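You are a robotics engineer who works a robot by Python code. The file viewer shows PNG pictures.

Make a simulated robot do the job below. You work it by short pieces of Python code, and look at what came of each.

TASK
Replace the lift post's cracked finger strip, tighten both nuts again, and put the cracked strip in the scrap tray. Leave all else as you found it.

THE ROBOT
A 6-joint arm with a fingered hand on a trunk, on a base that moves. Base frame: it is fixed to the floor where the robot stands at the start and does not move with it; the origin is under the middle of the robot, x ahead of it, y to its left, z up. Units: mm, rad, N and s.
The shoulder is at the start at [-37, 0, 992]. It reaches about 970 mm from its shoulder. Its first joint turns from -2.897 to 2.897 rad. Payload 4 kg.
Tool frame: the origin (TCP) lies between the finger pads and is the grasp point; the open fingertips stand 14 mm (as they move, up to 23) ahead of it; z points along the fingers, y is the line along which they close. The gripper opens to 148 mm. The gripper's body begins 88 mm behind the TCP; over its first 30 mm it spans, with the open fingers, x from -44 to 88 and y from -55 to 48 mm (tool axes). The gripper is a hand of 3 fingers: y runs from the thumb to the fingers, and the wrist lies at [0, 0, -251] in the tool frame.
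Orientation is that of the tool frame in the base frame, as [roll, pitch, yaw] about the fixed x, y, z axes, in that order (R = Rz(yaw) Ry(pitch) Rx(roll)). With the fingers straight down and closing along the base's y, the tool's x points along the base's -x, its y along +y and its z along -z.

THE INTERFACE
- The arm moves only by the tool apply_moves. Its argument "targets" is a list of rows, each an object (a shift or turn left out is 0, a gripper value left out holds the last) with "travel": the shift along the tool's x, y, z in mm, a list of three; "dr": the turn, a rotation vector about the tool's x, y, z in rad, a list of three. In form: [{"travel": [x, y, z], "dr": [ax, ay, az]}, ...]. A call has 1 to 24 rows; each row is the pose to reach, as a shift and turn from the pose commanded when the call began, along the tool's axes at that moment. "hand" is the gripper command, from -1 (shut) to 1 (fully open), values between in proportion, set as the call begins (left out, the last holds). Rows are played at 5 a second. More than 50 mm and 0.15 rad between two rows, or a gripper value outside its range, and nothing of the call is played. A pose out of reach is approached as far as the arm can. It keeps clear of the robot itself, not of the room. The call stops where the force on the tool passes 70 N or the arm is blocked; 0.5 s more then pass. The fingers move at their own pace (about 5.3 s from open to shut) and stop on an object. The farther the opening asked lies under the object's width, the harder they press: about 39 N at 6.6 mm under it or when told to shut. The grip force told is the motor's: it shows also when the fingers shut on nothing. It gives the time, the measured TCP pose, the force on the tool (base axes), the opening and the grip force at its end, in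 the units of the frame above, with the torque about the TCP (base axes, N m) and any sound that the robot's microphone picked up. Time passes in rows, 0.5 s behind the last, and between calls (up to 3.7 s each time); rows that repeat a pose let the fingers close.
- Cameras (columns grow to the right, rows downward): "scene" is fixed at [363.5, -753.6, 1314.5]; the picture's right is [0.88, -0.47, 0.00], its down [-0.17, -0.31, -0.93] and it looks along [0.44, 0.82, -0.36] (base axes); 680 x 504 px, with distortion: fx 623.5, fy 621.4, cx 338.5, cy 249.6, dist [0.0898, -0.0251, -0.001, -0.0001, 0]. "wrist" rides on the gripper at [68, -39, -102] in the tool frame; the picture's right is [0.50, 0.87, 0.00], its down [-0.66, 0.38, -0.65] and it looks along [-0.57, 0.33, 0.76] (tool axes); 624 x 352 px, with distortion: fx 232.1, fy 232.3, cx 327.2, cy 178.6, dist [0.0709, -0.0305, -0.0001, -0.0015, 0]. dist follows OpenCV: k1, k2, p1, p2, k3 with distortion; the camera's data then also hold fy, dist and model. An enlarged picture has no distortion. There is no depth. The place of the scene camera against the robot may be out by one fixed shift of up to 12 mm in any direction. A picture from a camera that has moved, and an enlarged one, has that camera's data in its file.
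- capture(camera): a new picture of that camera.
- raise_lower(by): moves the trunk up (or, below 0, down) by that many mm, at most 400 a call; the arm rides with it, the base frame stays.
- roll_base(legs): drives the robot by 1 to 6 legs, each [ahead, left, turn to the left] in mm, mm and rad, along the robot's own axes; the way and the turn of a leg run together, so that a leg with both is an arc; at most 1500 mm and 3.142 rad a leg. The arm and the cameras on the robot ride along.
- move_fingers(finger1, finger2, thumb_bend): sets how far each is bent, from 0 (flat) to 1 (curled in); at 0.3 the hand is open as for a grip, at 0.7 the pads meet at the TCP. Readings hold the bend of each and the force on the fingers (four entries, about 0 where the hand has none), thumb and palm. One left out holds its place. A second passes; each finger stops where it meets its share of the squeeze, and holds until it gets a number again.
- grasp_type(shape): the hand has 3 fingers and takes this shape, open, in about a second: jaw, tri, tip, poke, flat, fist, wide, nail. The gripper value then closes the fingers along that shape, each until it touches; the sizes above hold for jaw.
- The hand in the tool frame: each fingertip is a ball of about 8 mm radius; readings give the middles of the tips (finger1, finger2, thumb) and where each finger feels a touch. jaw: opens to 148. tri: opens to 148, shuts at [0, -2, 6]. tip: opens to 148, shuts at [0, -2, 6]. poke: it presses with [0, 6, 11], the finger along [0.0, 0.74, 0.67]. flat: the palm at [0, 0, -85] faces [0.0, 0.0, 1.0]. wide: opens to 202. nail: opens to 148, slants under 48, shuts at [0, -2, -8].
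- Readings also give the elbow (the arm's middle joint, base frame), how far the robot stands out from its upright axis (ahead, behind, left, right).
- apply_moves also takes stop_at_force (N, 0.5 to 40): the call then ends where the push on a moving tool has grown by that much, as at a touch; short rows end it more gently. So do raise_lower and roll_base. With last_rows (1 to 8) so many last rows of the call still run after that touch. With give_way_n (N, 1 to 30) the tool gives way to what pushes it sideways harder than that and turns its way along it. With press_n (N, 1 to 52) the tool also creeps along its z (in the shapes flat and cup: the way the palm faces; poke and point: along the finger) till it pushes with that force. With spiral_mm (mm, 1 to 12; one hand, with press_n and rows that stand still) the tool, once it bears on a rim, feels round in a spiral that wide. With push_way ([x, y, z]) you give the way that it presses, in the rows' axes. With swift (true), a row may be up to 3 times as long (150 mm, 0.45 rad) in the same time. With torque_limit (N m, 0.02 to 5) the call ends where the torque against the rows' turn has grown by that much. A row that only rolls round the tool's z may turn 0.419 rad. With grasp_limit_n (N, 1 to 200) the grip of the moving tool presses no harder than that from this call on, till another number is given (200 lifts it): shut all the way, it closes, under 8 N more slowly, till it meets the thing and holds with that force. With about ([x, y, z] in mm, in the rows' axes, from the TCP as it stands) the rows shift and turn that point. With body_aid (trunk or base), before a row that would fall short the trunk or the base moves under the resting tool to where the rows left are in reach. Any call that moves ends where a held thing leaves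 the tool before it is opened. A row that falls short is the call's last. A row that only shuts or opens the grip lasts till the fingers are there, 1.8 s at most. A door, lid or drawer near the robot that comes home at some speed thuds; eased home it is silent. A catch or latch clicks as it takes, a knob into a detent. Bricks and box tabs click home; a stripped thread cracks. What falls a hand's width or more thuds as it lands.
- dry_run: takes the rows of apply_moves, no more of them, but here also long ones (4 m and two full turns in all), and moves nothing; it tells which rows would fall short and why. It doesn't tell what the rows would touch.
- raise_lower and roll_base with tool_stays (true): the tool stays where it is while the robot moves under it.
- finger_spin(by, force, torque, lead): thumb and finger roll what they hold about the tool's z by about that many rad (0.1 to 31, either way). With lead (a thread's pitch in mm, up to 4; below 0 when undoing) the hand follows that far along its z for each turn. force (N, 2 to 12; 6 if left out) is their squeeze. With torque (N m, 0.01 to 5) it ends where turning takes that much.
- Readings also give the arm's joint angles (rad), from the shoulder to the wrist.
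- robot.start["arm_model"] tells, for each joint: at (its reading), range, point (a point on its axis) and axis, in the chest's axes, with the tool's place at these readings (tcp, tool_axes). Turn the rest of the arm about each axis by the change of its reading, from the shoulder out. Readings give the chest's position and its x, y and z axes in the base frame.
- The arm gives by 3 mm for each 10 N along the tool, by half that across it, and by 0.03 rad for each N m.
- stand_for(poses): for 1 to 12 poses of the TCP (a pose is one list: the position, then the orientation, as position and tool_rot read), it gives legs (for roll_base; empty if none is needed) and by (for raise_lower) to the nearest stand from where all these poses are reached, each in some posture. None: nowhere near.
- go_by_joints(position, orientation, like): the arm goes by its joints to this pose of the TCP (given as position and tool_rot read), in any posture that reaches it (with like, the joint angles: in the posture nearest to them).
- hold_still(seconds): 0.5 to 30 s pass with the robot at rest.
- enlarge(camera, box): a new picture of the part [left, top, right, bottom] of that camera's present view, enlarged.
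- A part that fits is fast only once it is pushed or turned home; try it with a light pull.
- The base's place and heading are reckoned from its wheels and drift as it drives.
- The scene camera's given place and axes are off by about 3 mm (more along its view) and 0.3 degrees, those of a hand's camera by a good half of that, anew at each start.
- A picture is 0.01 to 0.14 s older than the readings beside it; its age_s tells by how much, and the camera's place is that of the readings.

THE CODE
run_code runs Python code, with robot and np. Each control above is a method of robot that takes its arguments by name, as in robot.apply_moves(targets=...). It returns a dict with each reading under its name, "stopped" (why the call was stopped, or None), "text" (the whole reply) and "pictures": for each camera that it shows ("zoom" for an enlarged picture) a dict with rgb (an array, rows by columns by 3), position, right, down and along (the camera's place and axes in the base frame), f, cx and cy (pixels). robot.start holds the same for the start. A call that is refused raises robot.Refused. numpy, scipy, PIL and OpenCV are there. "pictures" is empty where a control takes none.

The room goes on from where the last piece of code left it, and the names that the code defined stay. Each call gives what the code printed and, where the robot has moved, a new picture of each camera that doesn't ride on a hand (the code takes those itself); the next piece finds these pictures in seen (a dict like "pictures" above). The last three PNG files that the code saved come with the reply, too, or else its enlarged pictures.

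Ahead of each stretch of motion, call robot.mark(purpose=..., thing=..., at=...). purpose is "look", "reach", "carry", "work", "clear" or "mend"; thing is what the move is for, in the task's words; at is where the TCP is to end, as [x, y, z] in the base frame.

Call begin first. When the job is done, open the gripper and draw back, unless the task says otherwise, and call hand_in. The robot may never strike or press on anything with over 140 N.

Request:
begin()

```text
The code runs in /workdir/runs/start0.
time_s: 0.0
position: [354.9, 294.1, 1076.8]
tool_rot: [3.141, -0.001, -3.141]
contact_force: [-0.3, -0.1, -0.7]
torque: [0.03, 0.03, 0.01]
gripper_width: 148.1
grasp_force: 0.0
shape: jaw
bend: [0.3, 0.3, 0.3]
finger forces: [0.1, 0.1, 0.0, 0.0, 0.0, 0.0]
fingertips: [[71.5, 40.0, 6.4], [-70.9, 41.2, 6.1], [-0.3, -81.2, 6.2]]
joint angles: [-0.75, 0.131, 0.0, 1.431, -0.138, 1.433, -0.812]
elbow: [98.0, 58.2, 1337.4]
trunk travel left (down, up): [-141.0, 176.0]
robot x, y, heading: [1.8, -3.4, 0.003]
stands out: [436.0, 316.0, 349.0, 260.0]
chest position: [-67.4, -1.0, 997.3]
chest axes: [[0.9799, 0.0, -0.1993], [0.0, 1.0, 0.0], [0.1993, 0.0, 0.9799]]
at 0 s; pictures: scene
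```

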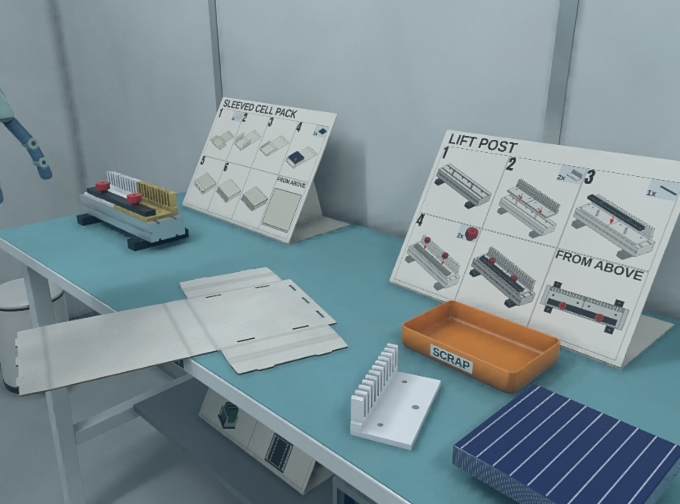

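```python
from PIL import Image
import json
def sv(p,n):
    Image.fromarray(np.array(p['rgb']).astype('uint8')).save(n)
def info(p): return {k:v for k,v in p.items() if k!='rgb'}
print({k:v for k,v in robot.start.items() if k not in('pictures','text')})
print(info(robot.start['pictures']['scene']))
a=robot.enlarge(camera='scene',box=[60,150,210,262]); sv(a['pictures']['zoom'],'a.png'); print(info(a['pictures']['zoom']),a['pictures']['zoom']['rgb'].shape)
b=robot.enlarge(camera='scene',box=[385,120,680,370]); sv(b['pictures']['zoom'],'b.png')
c=robot.enlarge(camera='scene',box=[320,335,480,460]); sv(c['pictures']['zoom'],'c.png')
```

```text
{'stopped': None, 'time_s': 0.0, 'position': [354.9, 294.1, 1076.8], 'tool_rot': [3.141, -0.001, -3.141], 'contact_force': [-0.3, -0.1, -0.7], 'torque': [0.03, 0.03, 0.01], 'gripper_width': 148.1, 'grasp_force': 0.0, 'shape': 'jaw', 'bend': [0.3, 0.3, 0.3], 'finger forces': [0.1, 0.1, 0.0, 0.0, 0.0, 0.0], 'fingertips': [[71.5, 40.0, 6.4], [-70.9, 41.2, 6.1], [-0.3, -81.2, 6.2]], 'joint angles': [-0.75, 0.131, 0.0, 1.431, -0.138, 1.433, -0.812], 'elbow': [98.0, 58.2, 1337.4], 'trunk travel left (down, up)': [-141.0, 176.0], 'robot x, y, heading': [1.8, -3.4, 0.003], 'stands out': [436.0, 316.0, 349.0, 260.0], 'chest position': [-67.4, -1.0, 997.3], 'chest axes': [[0.9799, 0.0, -0.1993], [0.0, 1.0, 0.0], [0.1993, 0.0, 0.9799]], 'arm_model': {'at': [-0.74979, 0.13125, 0.0, 1.43134, -0.13771, 1.43239, -0.81175], 'range': [[-2.86234, 2.86234], [-1.46608, 2.05949], [0.0, 0.0], [0.03491, 2.56563], [-2.86234, 2.86234], [-2.00713, 2.00713], [-3.00197, 3.00197]], 'point': [[30.0, 0.0, -167.5], [30.0, 0.0, 0.0], [40.8, 10.0, 111.4], [93.4, 59.1, 366.2], [174.1, 134.2, 405.1], [346.1, 294.4, 407.1], [360.1, 294.4, 338.5]], 'axis': [[0.0, 0.0, -1.0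], [-0.6815, 0.7318, 0.0], [0.0, 0.0, 0.0], [-0.6815, 0.7318, 0.0], [0.7318, 0.6815, 0.0082], [-0.6742, 0.7257, -0.1373], [0.1996, 0.0, -0.9799]], 'slides': [False, False, False, False, False, False, False], 'tcp': [396.2, 294.4, 161.4], 'tool_axes': [[-0.9799, 0.0002, -0.1996], [0.0002, 1.0, 0.0], [0.1996, 0.0, -0.9799]]}}
{'position': array([ 363.5, -753.6, 1314.5]), 'right': array([ 0.8826, -0.47  ,  0.    ]), 'down': array([-0.167 , -0.3137, -0.9347]), 'along': array([ 0.4394,  0.825 , -0.3554]), 'f': 623.5, 'cx': 338.5, 'cy': 249.6, 'fy': 621.4, 'dist': array([ 0.0898, -0.0251, -0.001 , -0.0001,  0.    ]), 'model': 'radial', 'age_s': 0.075}
{'position': array([ 363.5, -753.6, 1314.5]), 'right': array([ 0.8826, -0.47  ,  0.    ]), 'down': array([-0.167 , -0.3137, -0.9347]), 'along': array([ 0.4394,  0.825 , -0.3554]), 'f': 2828.3, 'cx': 1250.9, 'cy': 450.2, 'age_s': 0.075} (507, 680, 3)
at 0 s; pictures: a.png, b.png, c.png
```

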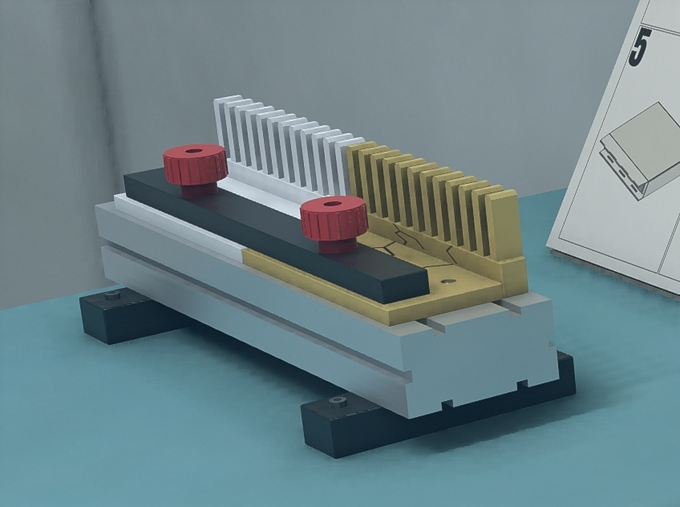

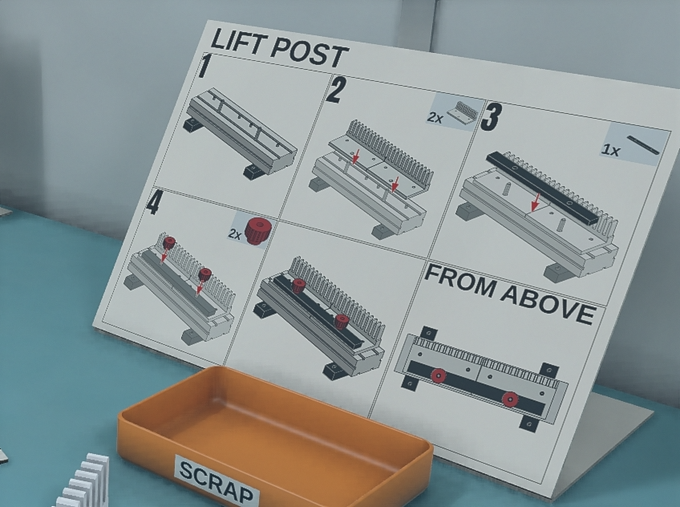

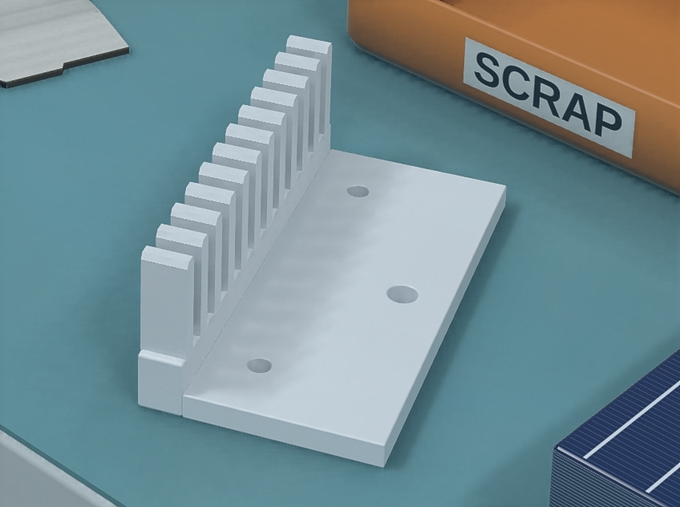

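```python
a=robot.enlarge(camera='scene',box=[425,140,575,252]); sv(a['pictures']['zoom'],'a.png')
b=robot.enlarge(camera='scene',box=[520,240,660,345]); sv(b['pictures']['zoom'],'b.png')
w=robot.capture(camera='wrist'); w0=w['pictures']['wrist']; print(info(w0))
Image.fromarray(w0['rgb']).resize((1248,704),Image.LANCZOS).save('c.png')
```

```text
{'position': array([ 286. ,  256.2, 1179.2]), 'right': array([-5.004e-01,  8.658e-01,  6.000e-04]), 'down': array([0.6556, 0.3784, 0.6535]), 'along': array([ 0.5656,  0.3273, -0.7569]), 'f': 232.1, 'cx': 327.2, 'cy': 178.6, 'fy': 232.3, 'dist': array([ 0.0709, -0.0305, -0.0001, -0.0015,  0.    ]), 'model': 'radial', 'age_s': 0.024}
at 0 s; pictures: a.png, b.png, c.png
```

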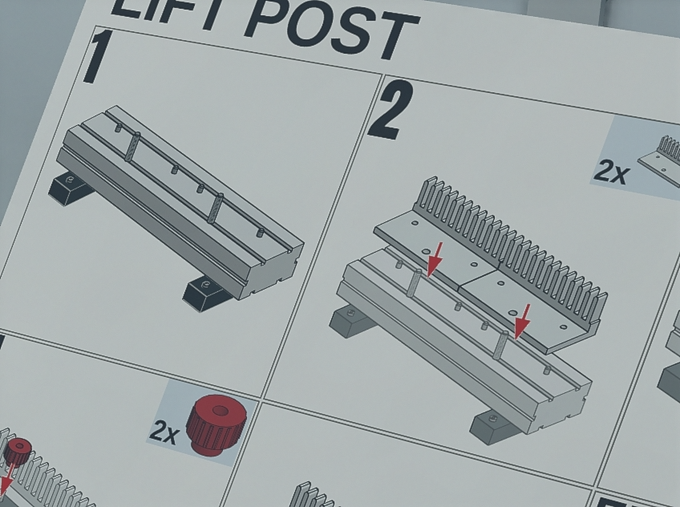

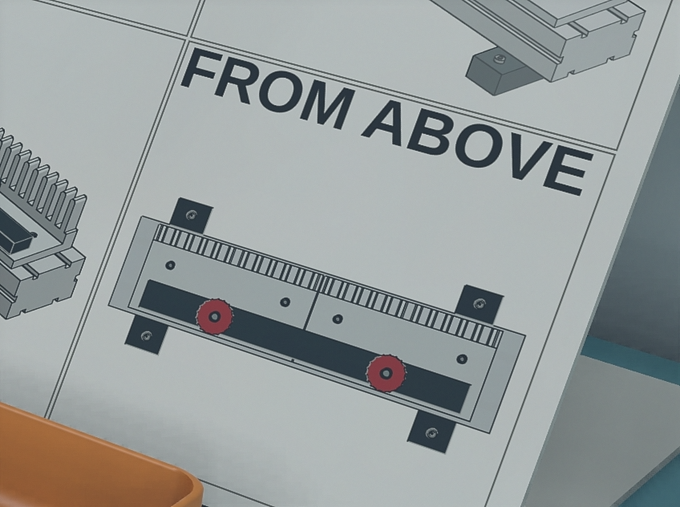

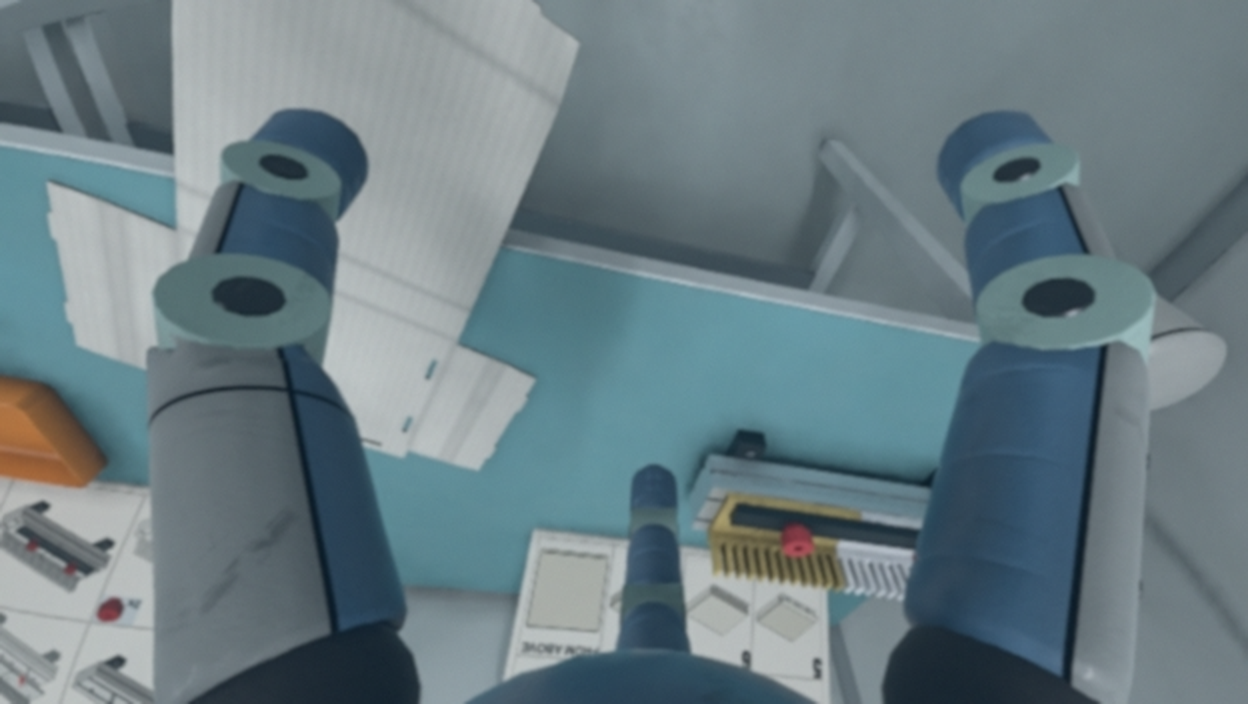

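```python
import cv2
from scipy.spatial.transform import Rotation as Rot
from scipy.optimize import least_squares
np.set_printoptions(precision=2,suppress=True)
def Kd(p):
    K=np.array([[p['f'],0,p['cx']],[0,p.get('fy',p['f']),p['cy']],[0,0,1.]])
    return K,np.array(p.get('dist',np.zeros(5)),float)
def Rc(p):
    M=np.array([p['right'],p['down'],p['along']],float)
    U,_,Vt=np.linalg.svd(M); return U@Vt
def ray(p,u,v):
    K,d=Kd(p)
    x=cv2.undistortPoints(np.array([[[u,v]]],float),K,d)[0,0]
    r=Rc(p).T@np.array([x[0],x[1],1]); return np.array(p['position'],float),r/np.linalg.norm(r)
def onz(p,u,v,z):
    o,r=ray(p,u,v); return o+r*(z-o[2])/r[2]
def proj(p,P):
    K,d=Kd(p); P=np.atleast_2d(np.array(P,float))
    X=(P-np.array(p['position']))@Rc(p).T
    return cv2.projectPoints(X,np.zeros(3),np.zeros(3),K,d)[0][:,0]
def tri(*obs):
    A=np.zeros((3,3));b=np.zeros(3);rs=[]
    for p,u,v in obs:
        o,r=ray(p,u,v);M=np.eye(3)-np.outer(r,r);A+=M;b+=M@o;rs.append((o,M))
    P=np.linalg.solve(A,b); return P,[round(float(np.linalg.norm(M@(P-o))),1) for o,M in rs]
def zoom(cam,box,n=None):
    z=robot.enlarge(camera=cam,box=list(box))['pictures']['zoom']
    if n: sv(z,n)
    return z
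s0=robot.start['pictures']['scene']
zs_post=zoom('scene',[60,150,210,262])
zs_new=zoom('scene',[320,335,480,460])
zw0=zoom('wrist',[335,205,475,310],'a.png'); print(info(zw0),zw0['rgb'].shape)
zw1=zoom('wrist',[170,150,290,240],'b.png')
zs1=zoom('scene',[170,255,360,385],'c.png')
```

```text
{'position': array([ 286. ,  256.2, 1179.2]), 'right': array([-0.5 ,  0.87,  0.  ]), 'down': array([0.66, 0.38, 0.65]), 'along': array([ 0.57,  0.33, -0.76]), 'f': 788.7, 'cx': 52.7, 'cy': -87.8, 'age_s': 0.024} (350, 624, 3)
at 0 s; pictures: a.png, b.png, c.png
```

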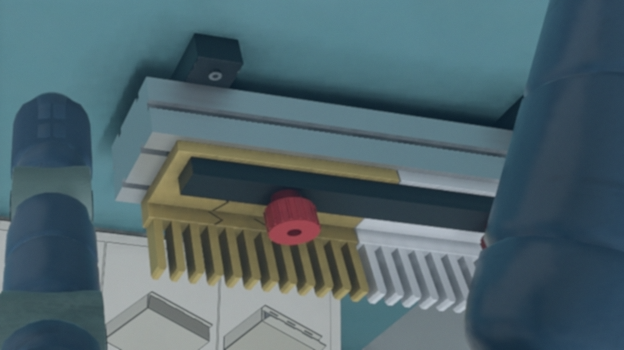

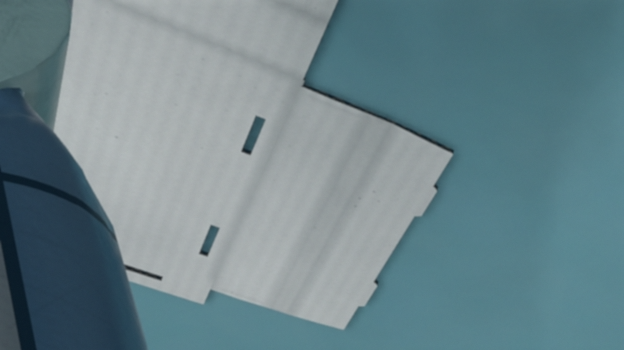

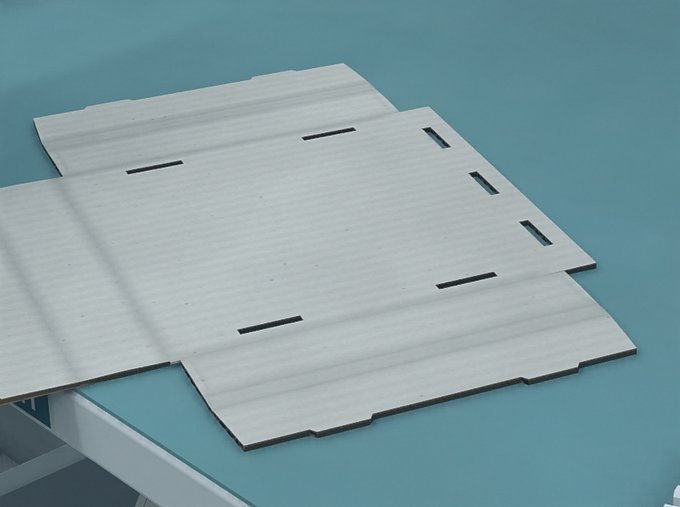

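```python
print('nut1 top',tri((zs_post,333,204),(zw0,294,232)))
print('foot screw',tri((zs_post,338,400),(zw0,215,76)))
print('strip front corner top',tri((zs_post,388,313),(zw0,177,149)))
print('seam top',tri((zs_post,243,251),(zw0,399,177)))
print('bar front corner top',tri((zs_post,382,281),(zw0,187,177)))
print('ext corner top',tri((zs_post,400,337),(zw0,149,130)))
print('card c1',tri((zs1,34,118),(zw1,453,153)))
print('card c2',tri((zs1,344,63),(zw1,345,329)))
print('card c3',tri((zs1,429,107),(zw1,204,303)))
print('slot',tri((zs1,154,167),(zw1,253,135)))
print('slot',tri((zs1,329,134),(zw1,209,240)))
```

```text
nut1 top (array([590.05, 592.24, 952.36]), [5.3, 5.3])
foot screw (array([574.03, 539.62, 872.83]), [5.4, 5.4])
strip front corner top (array([596.96, 520.42, 917.5 ]), [5.2, 5.2])
seam top (array([556.11, 657.68, 916.08]), [5.0, 5.0])
bar front corner top (array([597.16, 525.26, 932.62]), [6.4, 6.4])
ext corner top (array([597.58, 501.88, 910.94]), [4.9, 4.9])
card c1 (array([603.76, 311.05, 853.47]), [4.2, 4.2])
card c2 (array([771.21, 306.7 , 853.47]), [4.3, 4.3])
card c3 (array([787.32, 229.66, 853.55]), [4.1, 4.1])
slot (array([639.55, 223.77, 854.18]), [4.3, 4.3])
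slot (array([728.9 , 221.05, 854.  ]), [4.1, 4.1])
at 0 s; pictures: none, as the robot has not moved
```

```python
for n,(u,v,z) in dict(plateA=(385,446,858),plateB=(507,185,858),plateC=(183,394,858),plateD=(330,150,858),hole=(403,293,858),h1=(259,365,858),h2=(358,190,858),bl=(138,405,850),bA=(384,467,850)).items():
    print(n,onz(zs_new,u,v,z))
for n,(u,v,z) in dict(edge1=(0,236,850),edge2=(410,500,850),e3=(200,362,850),cardA=(14,333,852),cardB=(19,394,852),trayA=(402,326,885),trayB=(452,301,885),trayC=(561,339,885),trayD=(510,374,885),trayDb=(510,393,850),far1=(0,230,850),far2=(180,195,850),signL=(183,205,850),signR=(288,243,850),s2L=(389,282,850),s2R=(621,367,850),cells=(452,468,850)).items():
    print(n,onz(s0,u,v,z))
print(onz(zs_post,194,151,952),onz(zs_post,333,204,952))
print(robot.start['text'])
```

```text
plateA [ 708.94 -278.75  858.  ]
plateB [ 818.14 -188.27  858.  ]
plateC [ 671.03 -232.57  858.  ]
plateD [ 778.93 -143.44  858.  ]
hole [ 754.33 -221.64  858.  ]
h1 [ 697.21 -231.32  858.  ]
h2 [ 773.75 -167.96  858.  ]
bl [ 662.43 -221.72  850.  ]
bA [ 709.63 -277.82  850.  ]
edge1 [328.51 742.19 850.  ]
edge2 [ 665.56 -340.2   850.  ]
e3 [553.96  20.55 850.  ]
cardA [332.82 235.5  852.  ]
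cardB [330.89  52.01 852.  ]
trayA [828.16 -78.67 885.  ]
trayB [945.2  -44.67 885.  ]
trayC [1002.69 -213.07  885.  ]
trayD [ 877.08 -249.61  885.  ]
trayDb [ 887.19 -243.07  850.  ]
far1 [329.84 786.72 850.  ]
far2 [755.33 893.43 850.  ]
signL [737.44 796.81 850.  ]
signR [860.56 411.26 850.  ]
s2L [940.65 132.2  850.  ]
s2R [1066.83 -263.73  850.  ]
cells [ 732.41 -322.21  850.  ]
[543.26 707.35 952.  ] [585.01 575.65 952.  ]
time_s: 0.0
position: [354.9, 294.1, 1076.8]
tool_rot: [3.141, -0.001, -3.141]
contact_force: [-0.3, -0.1, -0.7]
torque: [0.03, 0.03, 0.01]
gripper_width: 148.1
grasp_force: 0.0
shape: jaw
bend: [0.3, 0.3, 0.3]
finger forces: [0.1, 0.1, 0.0, 0.0, 0.0, 0.0]
fingertips: [[71.5, 40.0, 6.4], [-70.9, 41.2, 6.1], [-0.3, -81.2, 6.2]]
joint angles: [-0.75, 0.131, 0.0, 1.431, -0.138, 1.433, -0.812]
elbow: [98.0, 58.2, 1337.4]
trunk travel left (down, up): [-141.0, 176.0]
robot x, y, heading: [1.8, -3.4, 0.003]
stands out: [436.0, 316.0, 349.0, 260.0]
chest position: [-67.4, -1.0, 997.3]
chest axes: [[0.9799, 0.0, -0.1993], [0.0, 1.0, 0.0], [0.1993, 0.0, 0.9799]]
at 0 s; pictures: none, as the robot has not moved
```

```python
def down(yawdeg):
    # tool y axis points along yawdeg in base; z down
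    a=np.radians(yawdeg); y=np.array([np.cos(a),np.sin(a),0]); z=np.array([0,0,-1.]); return np.column_stack([np.cross(y,z),y,z])
def rpy(R): return list(map(float,Rot.from_matrix(R).as_euler('xyz')))
def pr(r): print({k:v for k,v in r.items() if k not in('pictures','text')})
pr(robot.stand_for(poses=[[725,-175,890]+rpy(down(130))]))
pr(robot.stand_for(poses=[[915,-140,900]+rpy(down(17))]))
pr(robot.stand_for(poses=[[590,592,945]+rpy(down(17)),[548,725,945]+rpy(down(17)),[548,725,1020]+rpy(down(17))]))
zA=zoom('scene',[75,165,190,250],'a.png')
zB=zoom('scene',[0,270,330,504],'b.png')
zC=zoom('scene',[0,80,150,215],'c.png')
```

```text
{'stopped': None, 'legs': [[225.0, -75.0, 0.0]], 'by': 0.0}
{'stopped': None, 'legs': [[375.0, -150.0, 0.0]], 'by': 100.0}
{'stopped': None, 'legs': [[225.0, 375.0, 0.0]], 'by': 0.0}
at 0 s; pictures: scene, a.png, b.png, c.png
```

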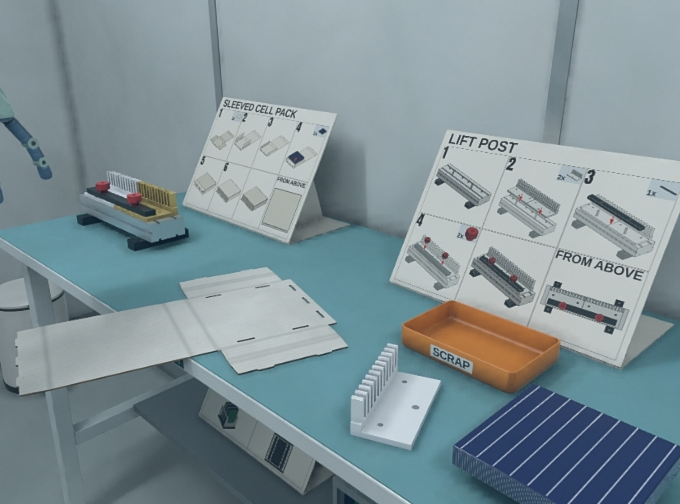

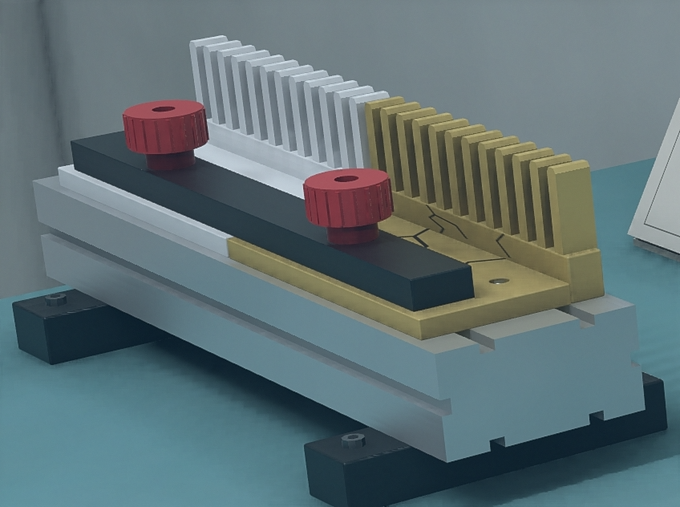

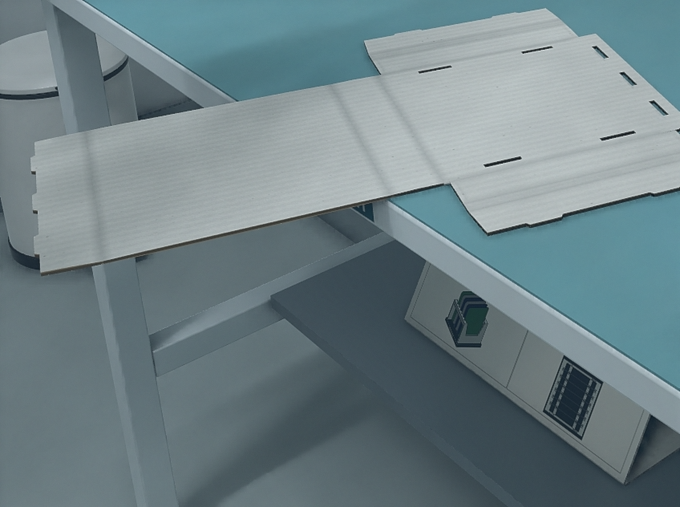

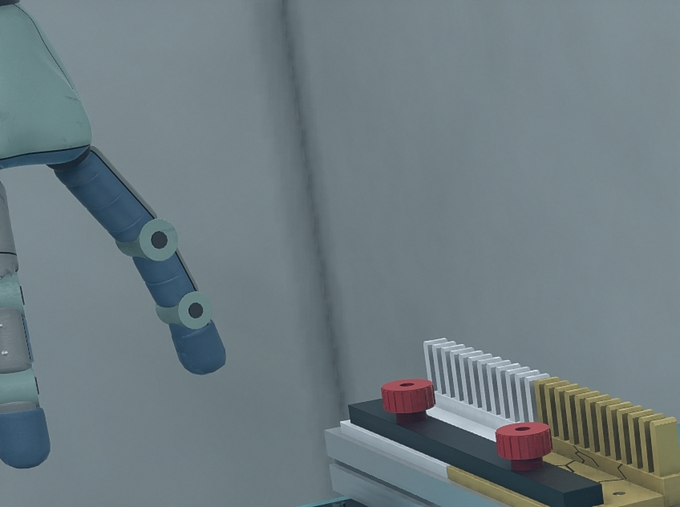

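```python
# strip frame: origin at big hole on the underside, a along the length, b toward the comb
def sframe(x,y,z,th):
    a=np.array([np.cos(th),np.sin(th),0]); b=np.array([-np.sin(th),np.cos(th),0])
    return lambda p,q,r: np.array([x,y,z])+a*p+b*q+np.array([0,0,r])
def res(v):
    x,y,th,L,f,w,c,t,hb,H,hx,hy,e=v; F=sframe(x,y,850,th)
    ob=[(F(-L/2,-f,t),385,446),(F(L/2,-f,t),507,185),(F(-L/2,w,t),183,394),(F(L/2,w,t),330,150),(F(0,0,t),403,294),(F(-hx,hy,t),259,365.5),(F(hx,hy,t),358,191),(F(-L/2,w+c,0),138,405),(F(-L/2,-f,0),384,467),(F(-L/2,w,0),182,416),(F(-L/2,w+c,hb),138,355),(F(-L/2,w,hb),181,365),(F(-L/2+e,w+c,H),145,246),(F(-L/2+e,w,H),192,256),(F(L/2-e,w+c,H),290,36),(F(L/2-e,w,H),331,42)]
    return np.concatenate([proj(zs_new,P)[0]-[u,vv] for P,u,vv in ob])
o=least_squares(res,[754,-221,0.69,140,15,45,14,8,20,55,50,30,4]); print(dict(zip('x,y,th,L,f,w,c,t,hb,H,hx,hy,e'.split(','),np.round(o.x,3))),np.abs(o.fun).max())
spare0=o.x.copy()
R0=Rot.from_euler('xyz',robot.start['tool_rot']).as_matrix()
for t in robot.start['fingertips']:
    print(proj(zC,np.array(robot.start['position'])+R0@np.array(t)),zC['f'])
AM=robot.start['arm_model']
def fk(q):
    R=np.eye(3);p=np.zeros(3)
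    for i in range(7):
        ax=np.array(AM['axis'][i]); 
        if not ax.any(): continue
        Ri=Rot.from_rotvec(ax/np.linalg.norm(ax)*(q[i]-AM['at'][i])).as_matrix(); c=np.array(AM['point'][i])
        p=p+R@(c-Ri@c); R=R@Ri
    return p+R@np.array(AM['tcp']), R@np.array(AM['tool_axes']).T
CA=np.array(robot.start['chest axes']).T; CP=np.array(robot.start['chest position'])
p,R=fk(robot.start['joint angles']); print(CP+CA@p,CA@R)
def ik(P,Rt,base=(0,0,0),q0=None,dz=0):
    Rb=Rot.from_euler('z',base[2]).as_matrix(); cp=Rb@(CP-[1.8,-3.4,0])+[base[0],base[1],dz]; ca=Rb@CA
    idx=[0,1,3,4,5,6]; q0=np.array(AM['at'] if q0 is None else q0,float)
    def f(v):
        q=q0.copy(); q[idx]=v; p,R=fk(q)
        return np.r_[cp+ca@p-P,300*Rot.from_matrix((ca@R).T@Rt).as_rotvec()]
    o=least_squares(f,q0[idx]); return o.x,round(float(np.linalg.norm(o.fun)),1)
for yaw in (130,-50):
    print(yaw,ik(np.array([720,-180,895]),down(yaw),(200,-200,0)))
for yaw in (17,197):
  for P in ([590,592,945],[548,725,945],[548,725,1020],[620,420,890],[500,560,865]):
    print(yaw,P,ik(np.array(P),down(yaw),(100,480,0.0)))
```

```text
{'x': np.float64(754.316), 'y': np.float64(-221.638), 'th': np.float64(0.691), 'L': np.float64(141.243), 'f': np.float64(14.899), 'w': np.float64(44.998), 'c': np.float64(13.671), 't': np.float64(7.438), 'hb': np.float64(17.217), 'H': np.float64(50.336), 'hx': np.float64(49.592), 'hy': np.float64(29.087), 'e': np.float64(5.409)} 1.8601840509743965
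[[-158.63  386.32]] 2360.0
[[223.84 345.17]] 2360.0
[[ 51.61 436.61]] 2360.0
[ 352.95  293.34 1076.74] [[-1. -0.  0.]
 [-0.  1. -0.]
 [-0. -0. -1.]]
130 (array([-0.03,  0.39,  1.49, -0.01,  1.06, -2.23]), 0.0)
-50 (array([-0.03,  0.39,  1.49, -0.01,  1.06,  0.91]), 0.0)
17 [590, 592, 945] (array([-0.23,  0.3 ,  1.5 , -0.05,  1.15, -0.06]), 0.0)
17 [548, 725, 945] (array([-0.51,  0.32,  1.49, -0.11,  1.16,  0.24]), 0.0)
17 [548, 725, 1020] (array([-0.52,  0.28,  1.34, -0.1 ,  1.35,  0.24]), 0.0)
17 [620, 420, 890] (array([ 0.12,  0.4 ,  1.48,  0.03,  1.06, -0.43]), 0.0)
17 [500, 560, 865] (array([-0.19,  0.17,  1.96, -0.05,  0.81, -0.08]), 0.0)
197 [590, 592, 945] (array([-0.23,  0.3 ,  1.5 , -0.05,  1.15, -3.2 ]), 0.0)
197 [548, 725, 945] (array([-0.51,  0.32,  1.49, -0.11,  1.16, -2.9 ]), 0.0)
197 [548, 725, 1020] (array([-0.52,  0.28,  1.34, -0.1 ,  1.35, -2.9 ]), 0.0)
197 [620, 420, 890] (array([ 0.12,  0.4 ,  1.48,  0.03,  1.06, -3.57]), 0.0)
197 [500, 560, 865] (array([-0.19,  0.17,  1.96, -0.05,  0.81, -3.22]), 0.0)
at 0 s; pictures: none, as the robot has not moved
```

```python
TH=np.radians(17.3); U=np.array([np.cos(TH),np.sin(TH),0]); V=np.array([-np.sin(TH),np.cos(TH),0]); Z=np.array([0,0,1.])
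uv=lambda P:np.array([P@U,P@V,P[2]])
print('leg foot',uv(onz(w0,414,71,0)))
for px in [(255,124),(480,168),(0,74),(85,88)]: print('edge',uv(onz(w0,*px,850)))
print('card tip',uv(onz(w0,289,22,853)))
print('other leg',uv(onz(w0,18,14,0)),uv(onz(w0,38,10,0)))
print('bin',uv(onz(w0,590,175,350)))
o,r=ray(zB,272,297); 
for v in (560,600): print('shelf',uv(o+r*(v-o@V)/(r@V)))
zw=zoom('wrist',[0,0,200,112],'a.png')
zw=zoom('wrist',[250,40,624,250],'b.png')
```

```text
leg foot [596.63 637.54   0.  ]
edge [542.41  89.2  850.  ]
edge [543.01 480.36 850.  ]
edge [ 542.77 -241.93  850.  ]
edge [ 540.34 -133.29  850.  ]
card tip [400.86 126.39 853.  ]
other leg [  746.59 -1056.94     0.  ] [ 718.12 -957.92    0.  ]
bin [ 766.84 1466.94  350.  ]
shelf [753.15 560.   327.85]
shelf [771.32 600.   299.41]
at 0 s; pictures: a.png, b.png
```

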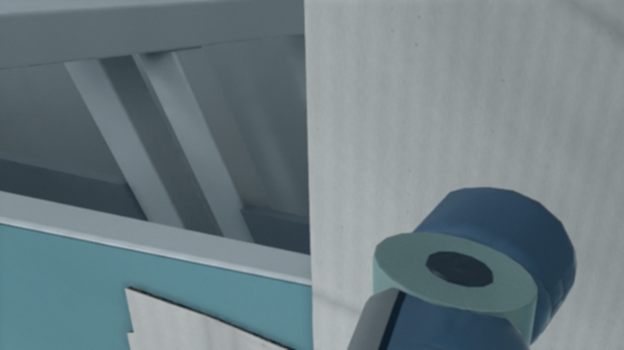

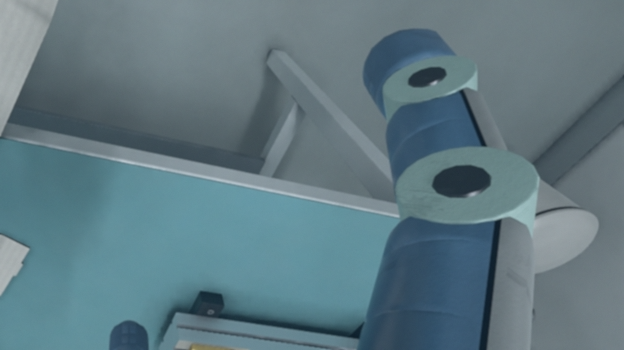

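```python
S={'r':robot.start}
def upd(r,show=True):
    S['r']=r
    if show:
        print('t',r['time_s'],'stop',r['stopped'],'pos',r['position'],'rot',r['tool_rot'],'F',r['contact_force'],'T',r['torque'],'w',r['gripper_width'],'g',r['grasp_force'],'ff',r.get('finger forces'),'tips',r.get('fingertips'),'q',r.get('joint angles'),'base',r.get('robot x, y, heading'))
        ex={k:v for k,v in r.items() if k not in robot.start and k!='pictures'}
        if ex: print('   extra',ex)
    return r
def pose():
    r=S['r']; return np.array(r['position'],float),Rot.from_euler('xyz',r['tool_rot']).as_matrix()
def leg_to(x,y,h):
    bx,by,bh=S['r']['robot x, y, heading']; t=h-bh
    d=Rot.from_euler('z',-(bh+t/2)).apply([x-bx,y-by,0])/np.sinc(t/2/np.pi)
    return [float(d[0]),float(d[1]),float(t)]
hw=lambda w: float(np.clip(w/74.-1,-1,1))
def rows_for(pts,Rt=None,step=40,astep=0.13,ease=True,start=None,rnd=0):
    p0,R0=start or pose(); Rt=R0 if Rt is None else Rt
    P=np.vstack([p0]+[np.array(q,float) for q in pts])
    if rnd and len(P)>2:
        Q=[P[0]]
        for i in range(1,len(P)-1):
            a=P[i-1]-P[i];b=P[i+1]-P[i]; la=np.linalg.norm(a);lb=np.linalg.norm(b)
            A=P[i]+a/la*min(rnd,la/2);B=P[i]+b/lb*min(rnd,lb/2)
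            Q+=[(1-t)**2*A+2*t*(1-t)*P[i]+t*t*B for t in np.linspace(0,1,9)]
        P=np.vstack(Q+[P[-1]])
    s=np.r_[0,np.cumsum(np.linalg.norm(np.diff(P,axis=0),axis=1)+1e-9)]
    rv=Rot.from_matrix(R0.T@Rt).as_rotvec()
    k=1.25 if ease else 1
    n=int(max(1,np.ceil(k*s[-1]/step),np.ceil(k*np.linalg.norm(rv)/astep))); n=min(n,24)
    t=np.arange(1,n+1)/n
    if ease: t=0.5*t+0.5*(3*t*t-2*t**3)
    out=[]
    for f in t:
        q=np.array([np.interp(f*s[-1],s,P[:,j]) for j in range(3)])
        out.append({'travel':[float(x) for x in R0.T@(q-p0)],'dr':[float(x) for x in rv*f]})
    return out
def go(pts,Rt=None,w=None,step=40,rnd=0,ease=True,start=None,**kw):
    if w is not None: kw['hand']=hw(w)
    return upd(robot.apply_moves(targets=rows_for(pts,Rt,step,rnd=rnd,ease=ease,start=start),**kw))
def mark(p,t,at): robot.mark(purpose=p,thing=t,at=[float(x) for x in at])
def wrist(n=None):
    p=robot.capture(camera='wrist')['pictures']['wrist']
    if n: Image.fromarray(p['rgb']).resize((1248,704),Image.LANCZOS).save(n)
    return p
mark('reach','spare finger strip',[729,-186,892])
B=110*U-230*V
r=upd(robot.roll_base(legs=[leg_to(B[0],B[1],TH)])); print(B,r['stands out'],r['text'])
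w1=wrist('a.png')
```

```text
t 2.5 stop None pos [429.6, 200.8, 1076.0] rot [-3.141, 0.001, -2.853] F [-0.7, -0.2, 0.0] T [-0.01, -0.01, -0.01] w 148.1 g 0.0 ff [0.0, 0.1, 0.0, 0.0, 0.1, 0.0] tips [[71.5, 40.0, 6.4], [-70.9, 41.2, 6.1], [-0.3, -81.2, 6.2]] q [-0.75, 0.131, 0.0, 1.431, -0.138, 1.433, -0.812] base [175.3, -180.3, 0.29]
[ 173.42 -186.88    0.  ] [436.0, 317.0, 350.0, 260.0] time_s: 2.5
position: [429.6, 200.8, 1076.0]
tool_rot: [-3.141, 0.001, -2.853]
contact_force: [-0.7, -0.2, 0.0]
torque: [-0.01, -0.01, -0.01]
gripper_width: 148.1
grasp_force: 0.0
shape: jaw
bend: [0.3, 0.3, 0.3]
finger forces: [0.0, 0.1, 0.0, 0.0, 0.1, 0.0]
fingertips: [[71.5, 40.0, 6.4], [-70.9, 41.2, 6.1], [-0.3, -81.2, 6.2]]
joint angles: [-0.75, 0.131, 0.0, 1.431, -0.138, 1.433, -0.812]
elbow: [252.9, -101.4, 1338.9]
trunk travel left (down, up): [-141.0, 176.0]
robot x, y, heading: [175.3, -180.3, 0.29]
stands out: [436.0, 317.0, 350.0, 260.0]
chest position: [110.4, -202.6, 998.7]
chest axes: [[0.939, 0.2804, -0.199], [-0.2862, 0.9582, -0.0003], [0.1906, 0.0573, 0.98]]
at 3 s; pictures: scene, a.png
```

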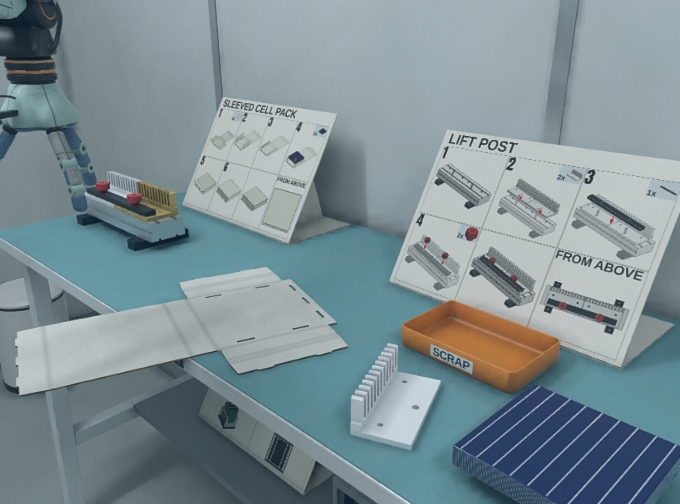

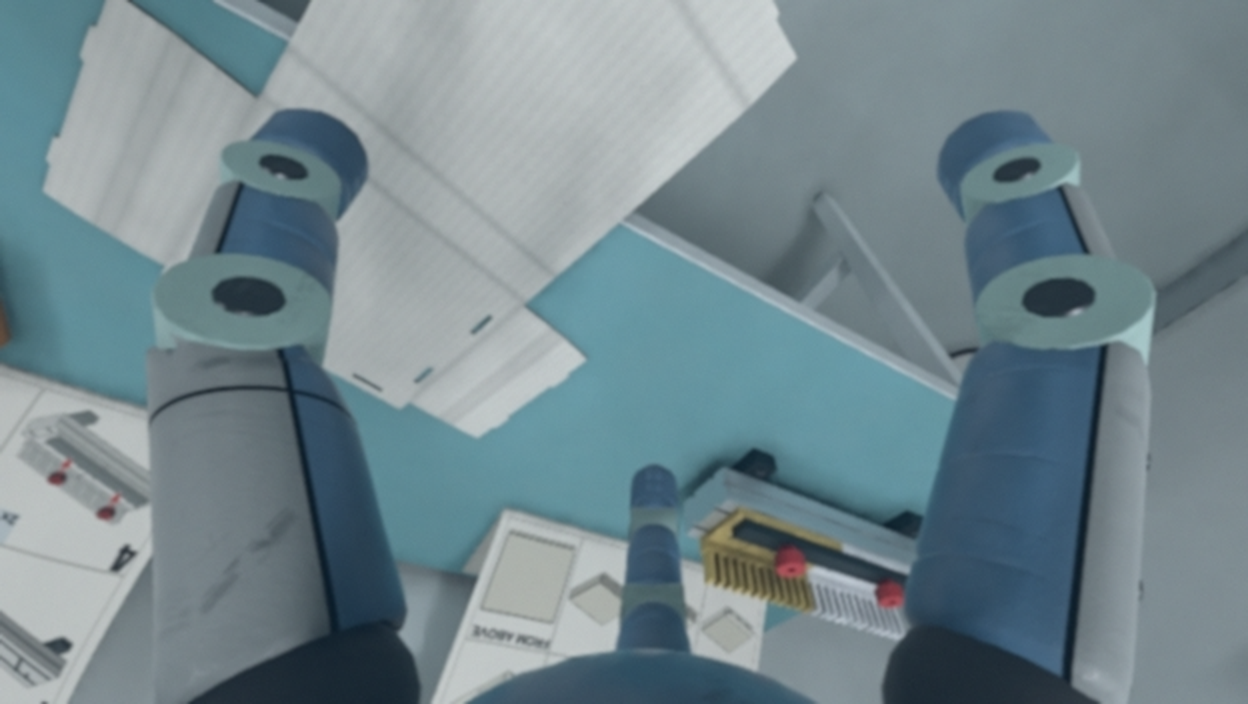

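```python
Rs=down(129.6)
mark('reach','spare finger strip',[726,-182,892])
r=go([[715,-168,1020],[726,-182,945]],Rs,w=62,rnd=120)
w2=wrist('a.png')
z2=zoom('scene',[300,270,480,460],'b.png')
```

```text
t 6.4 stop None pos [726.1, -183.1, 944.4] rot [3.136, -0.005, -2.447] F [-0.1, 0.3, 0.4] T [0.01, 0.02, -0.05] w 61.7 g 0.0 ff [0.1, 0.1, 0.0, 0.0, 0.0, 0.0] tips [[34.3, 19.8, 5.9], [-33.8, 19.8, 6.4], [-0.1, -38.6, 5.2]] q [0.298, 0.435, 0.0, 1.279, 0.063, 1.243, -2.286] base [175.6, -180.6, 0.29]
   extra {"joints allow a turn about the tool's z of": [5.236, -0.698]}
at 6 s; pictures: scene, a.png, b.png
```

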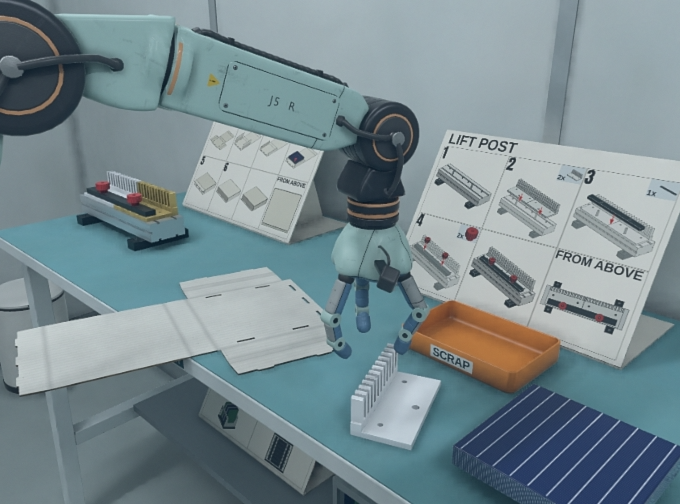

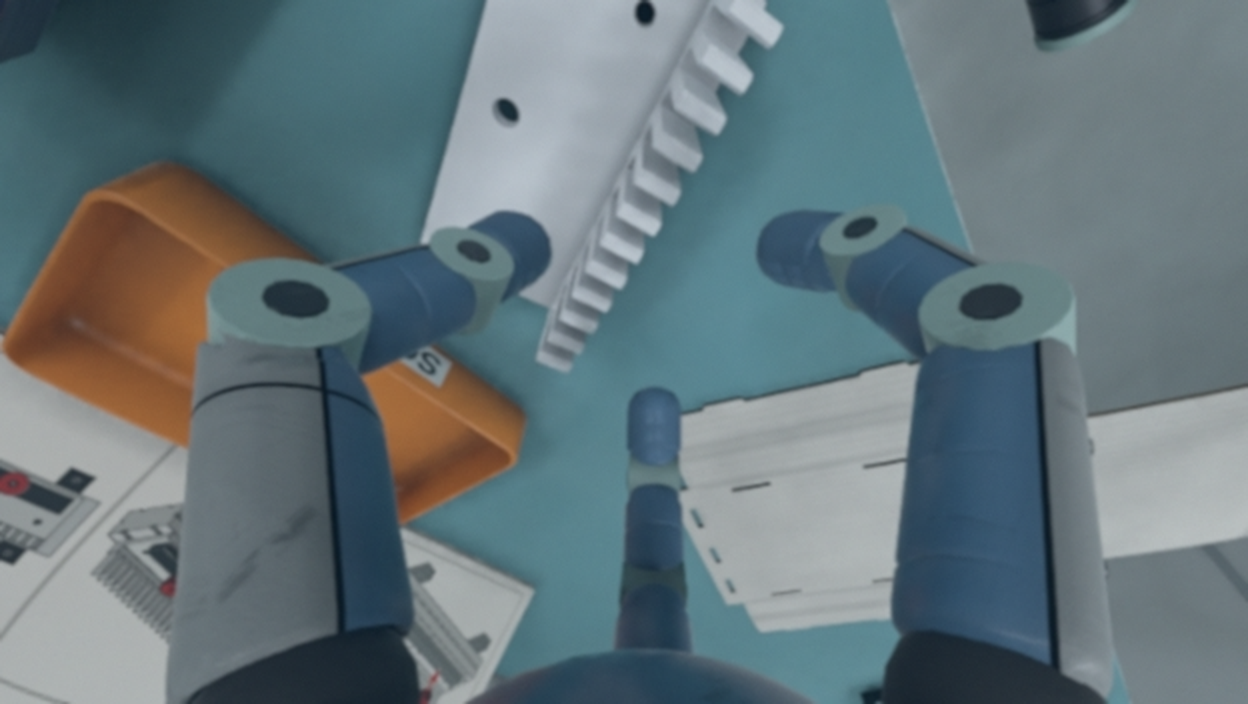

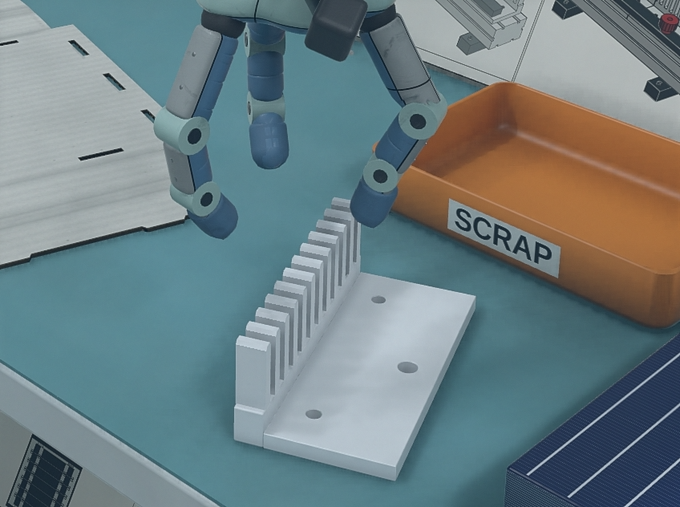

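```python
zwa=zoom('wrist',[200,0,400,112]); zwb=zoom('wrist',[190,85,390,197])
def big(p,n,k=2):
    Image.fromarray(p['rgb']).resize((p['rgb'].shape[1]*k,p['rgb'].shape[0]*k),Image.BICUBIC).save(n)
big(zwa,'a.png');big(zwb,'b.png')
ztip=zoom('scene',[315,290,430,375],'c.png')
def tips():
    p,R=pose(); return np.array([p+R@np.array(t) for t in S['r']['fingertips']])
print(proj(ztip,tips()),proj(w2,tips())*2)
```

```text
[[241.64 361.8 ]
 [352.65 217.49]
 [570.79 336.39]] [[786.88 250.52]
 [652.39 408.65]
 [517.45 253.65]]
at 6 s; pictures: a.png, b.png, c.png
```

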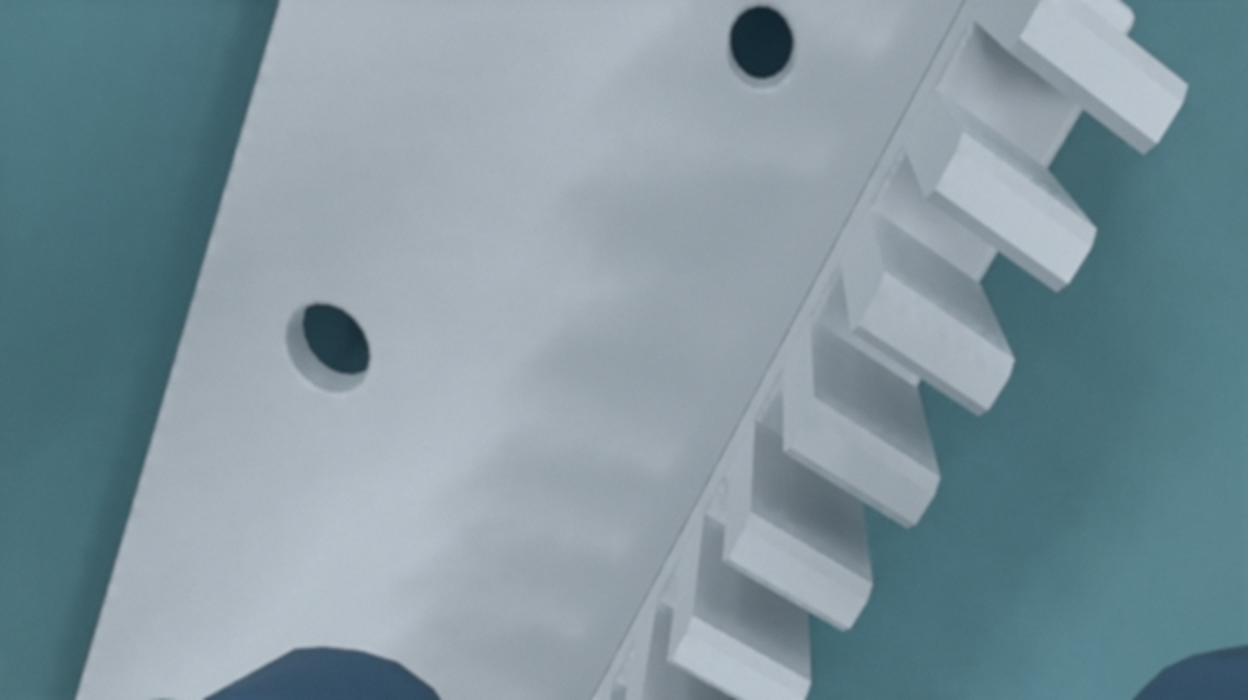

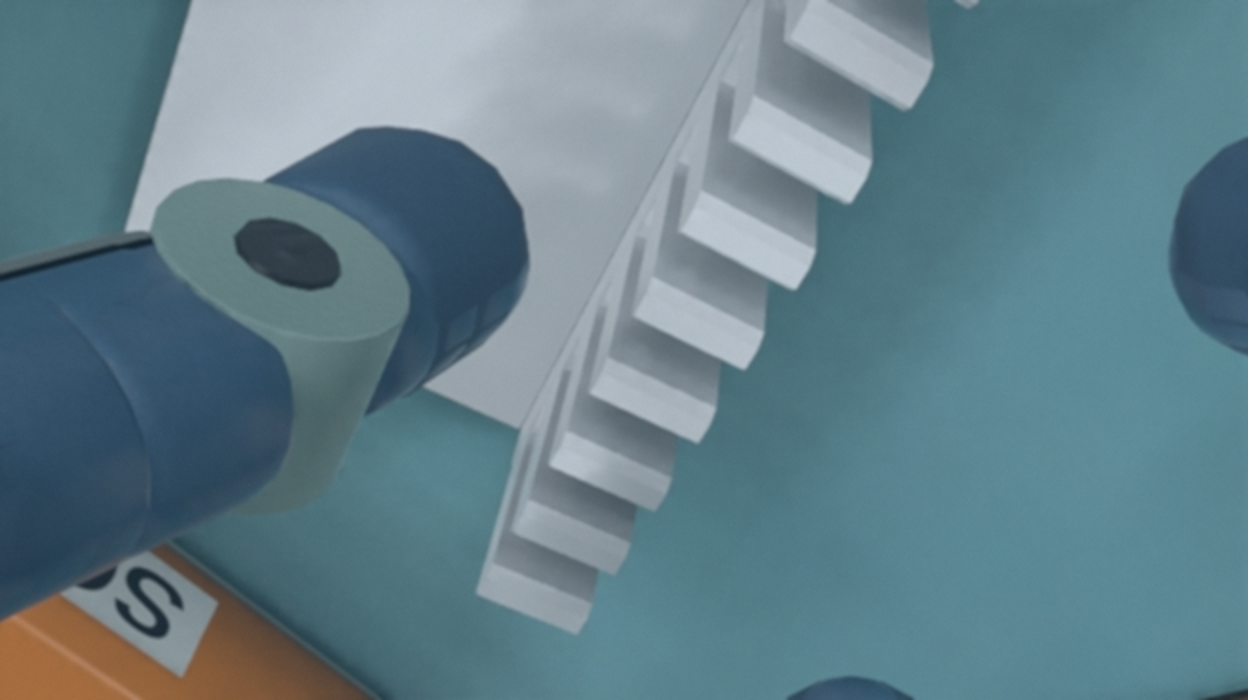

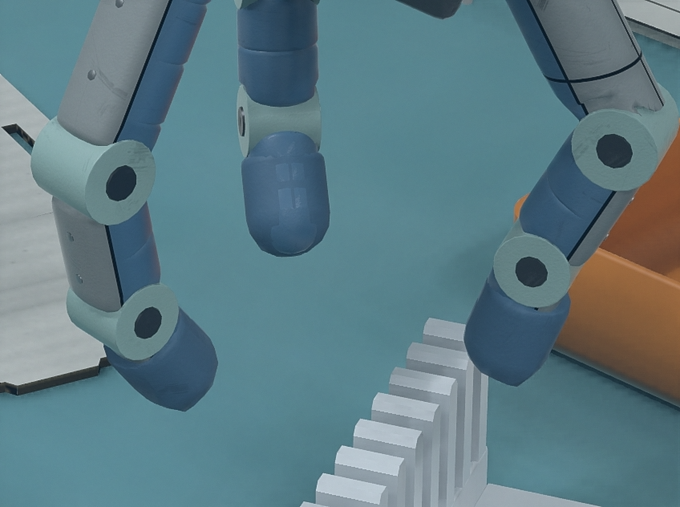

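```python
h2=lambda u,v,k=2:((u+.5)/k-.5,(v+.5)/k-.5)
T2=tips()
def shifted(p,d): q=dict(p); q['position']=np.array(p['position'])+d; return q
def res(v):
    x,y,th,L,f,w,c,t,hb,H,hx,hy,e,z,dx,dy,dz=v; F=sframe(x,y,z,th); d=np.array([dx,dy,dz])
    ob=[(F(-L/2,-f,t),385,446),(F(L/2,-f,t),507,185),(F(-L/2,w,t),183,394),(F(L/2,w,t),330,150),(F(0,0,t),403,294),(F(-hx,hy,t),259,365.5),(F(hx,hy,t),358,191),(F(-L/2,w+c,0),138,405),(F(-L/2,-f,0),384,467),(F(-L/2,w,0),182,416),(F(-L/2,w+c,hb),138,355),(F(-L/2,w,hb),181,365),(F(-L/2+e,w+c,H),145,246),(F(-L/2+e,w,H),192,256),(F(L/2-e,w+c,H),290,36),(F(L/2-e,w,H),331,42)]
    R=[proj(shifted(zs_new,d),P)[0]-[u,vv] for P,u,vv in ob]
    R+=[0.4*(proj(shifted(ztip,d),P)[0]-q) for P,q in zip(T2,[(182,375),(288,226),(503,350)])]
    for p,P,u,vv in [(zwa,F(0,0,t),328,347),(zwa,F(-hx,hy,t),761,47),(zwa,F(-L/2+e,w,H),1030,20),(zwa,F(-L/2+e,w+c,H),1170,120),(zwb,F(L/2-e,w,H),481,582),(zwb,F(L/2-e,w+c,H),585,622),(zwb,F(L/2,w,t),521,431)]:
        R.append(proj(p,P)[0]-h2(u,vv))
    return np.concatenate(R)
o=least_squares(res,np.r_[spare0,850,0,0,0]); print({k:round(float(v),3) for k,v in zip('x,y,th,L,f,w,c,t,hb,H,hx,hy,e,z,dx,dy,dz'.split(','),o.x)}); print(o.fun[32:])
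sp=o.x.copy(); F=sframe(sp[0],sp[1],sp[13],sp[2]); print('tcp',F(0,sp[5]+sp[6]/2+5,40),np.degrees(sp[2])+90)
```

```text
{'x': 761.565, 'y': -231.633, 'th': 0.689, 'L': 137.946, 'f': 14.858, 'w': 43.488, 'c': 13.375, 't': 7.233, 'hb': 16.758, 'H': 48.693, 'hx': 47.982, 'hy': 28.209, 'e': 5.732, 'z': 857.894, 'dx': 17.284, 'dy': 3.219, 'dz': -3.89}
[-3.34 -0.92  1.36 -0.23  2.33 -1.3  -0.26 -0.81 -0.17 -0.64  0.34 -1.41
 -1.16  1.6   1.9   2.01 -0.51  1.81  0.24 -1.41]
tcp [ 726.48 -189.05  897.89] 129.48467507892536
at 6 s; pictures: none, as the robot has not moved
```

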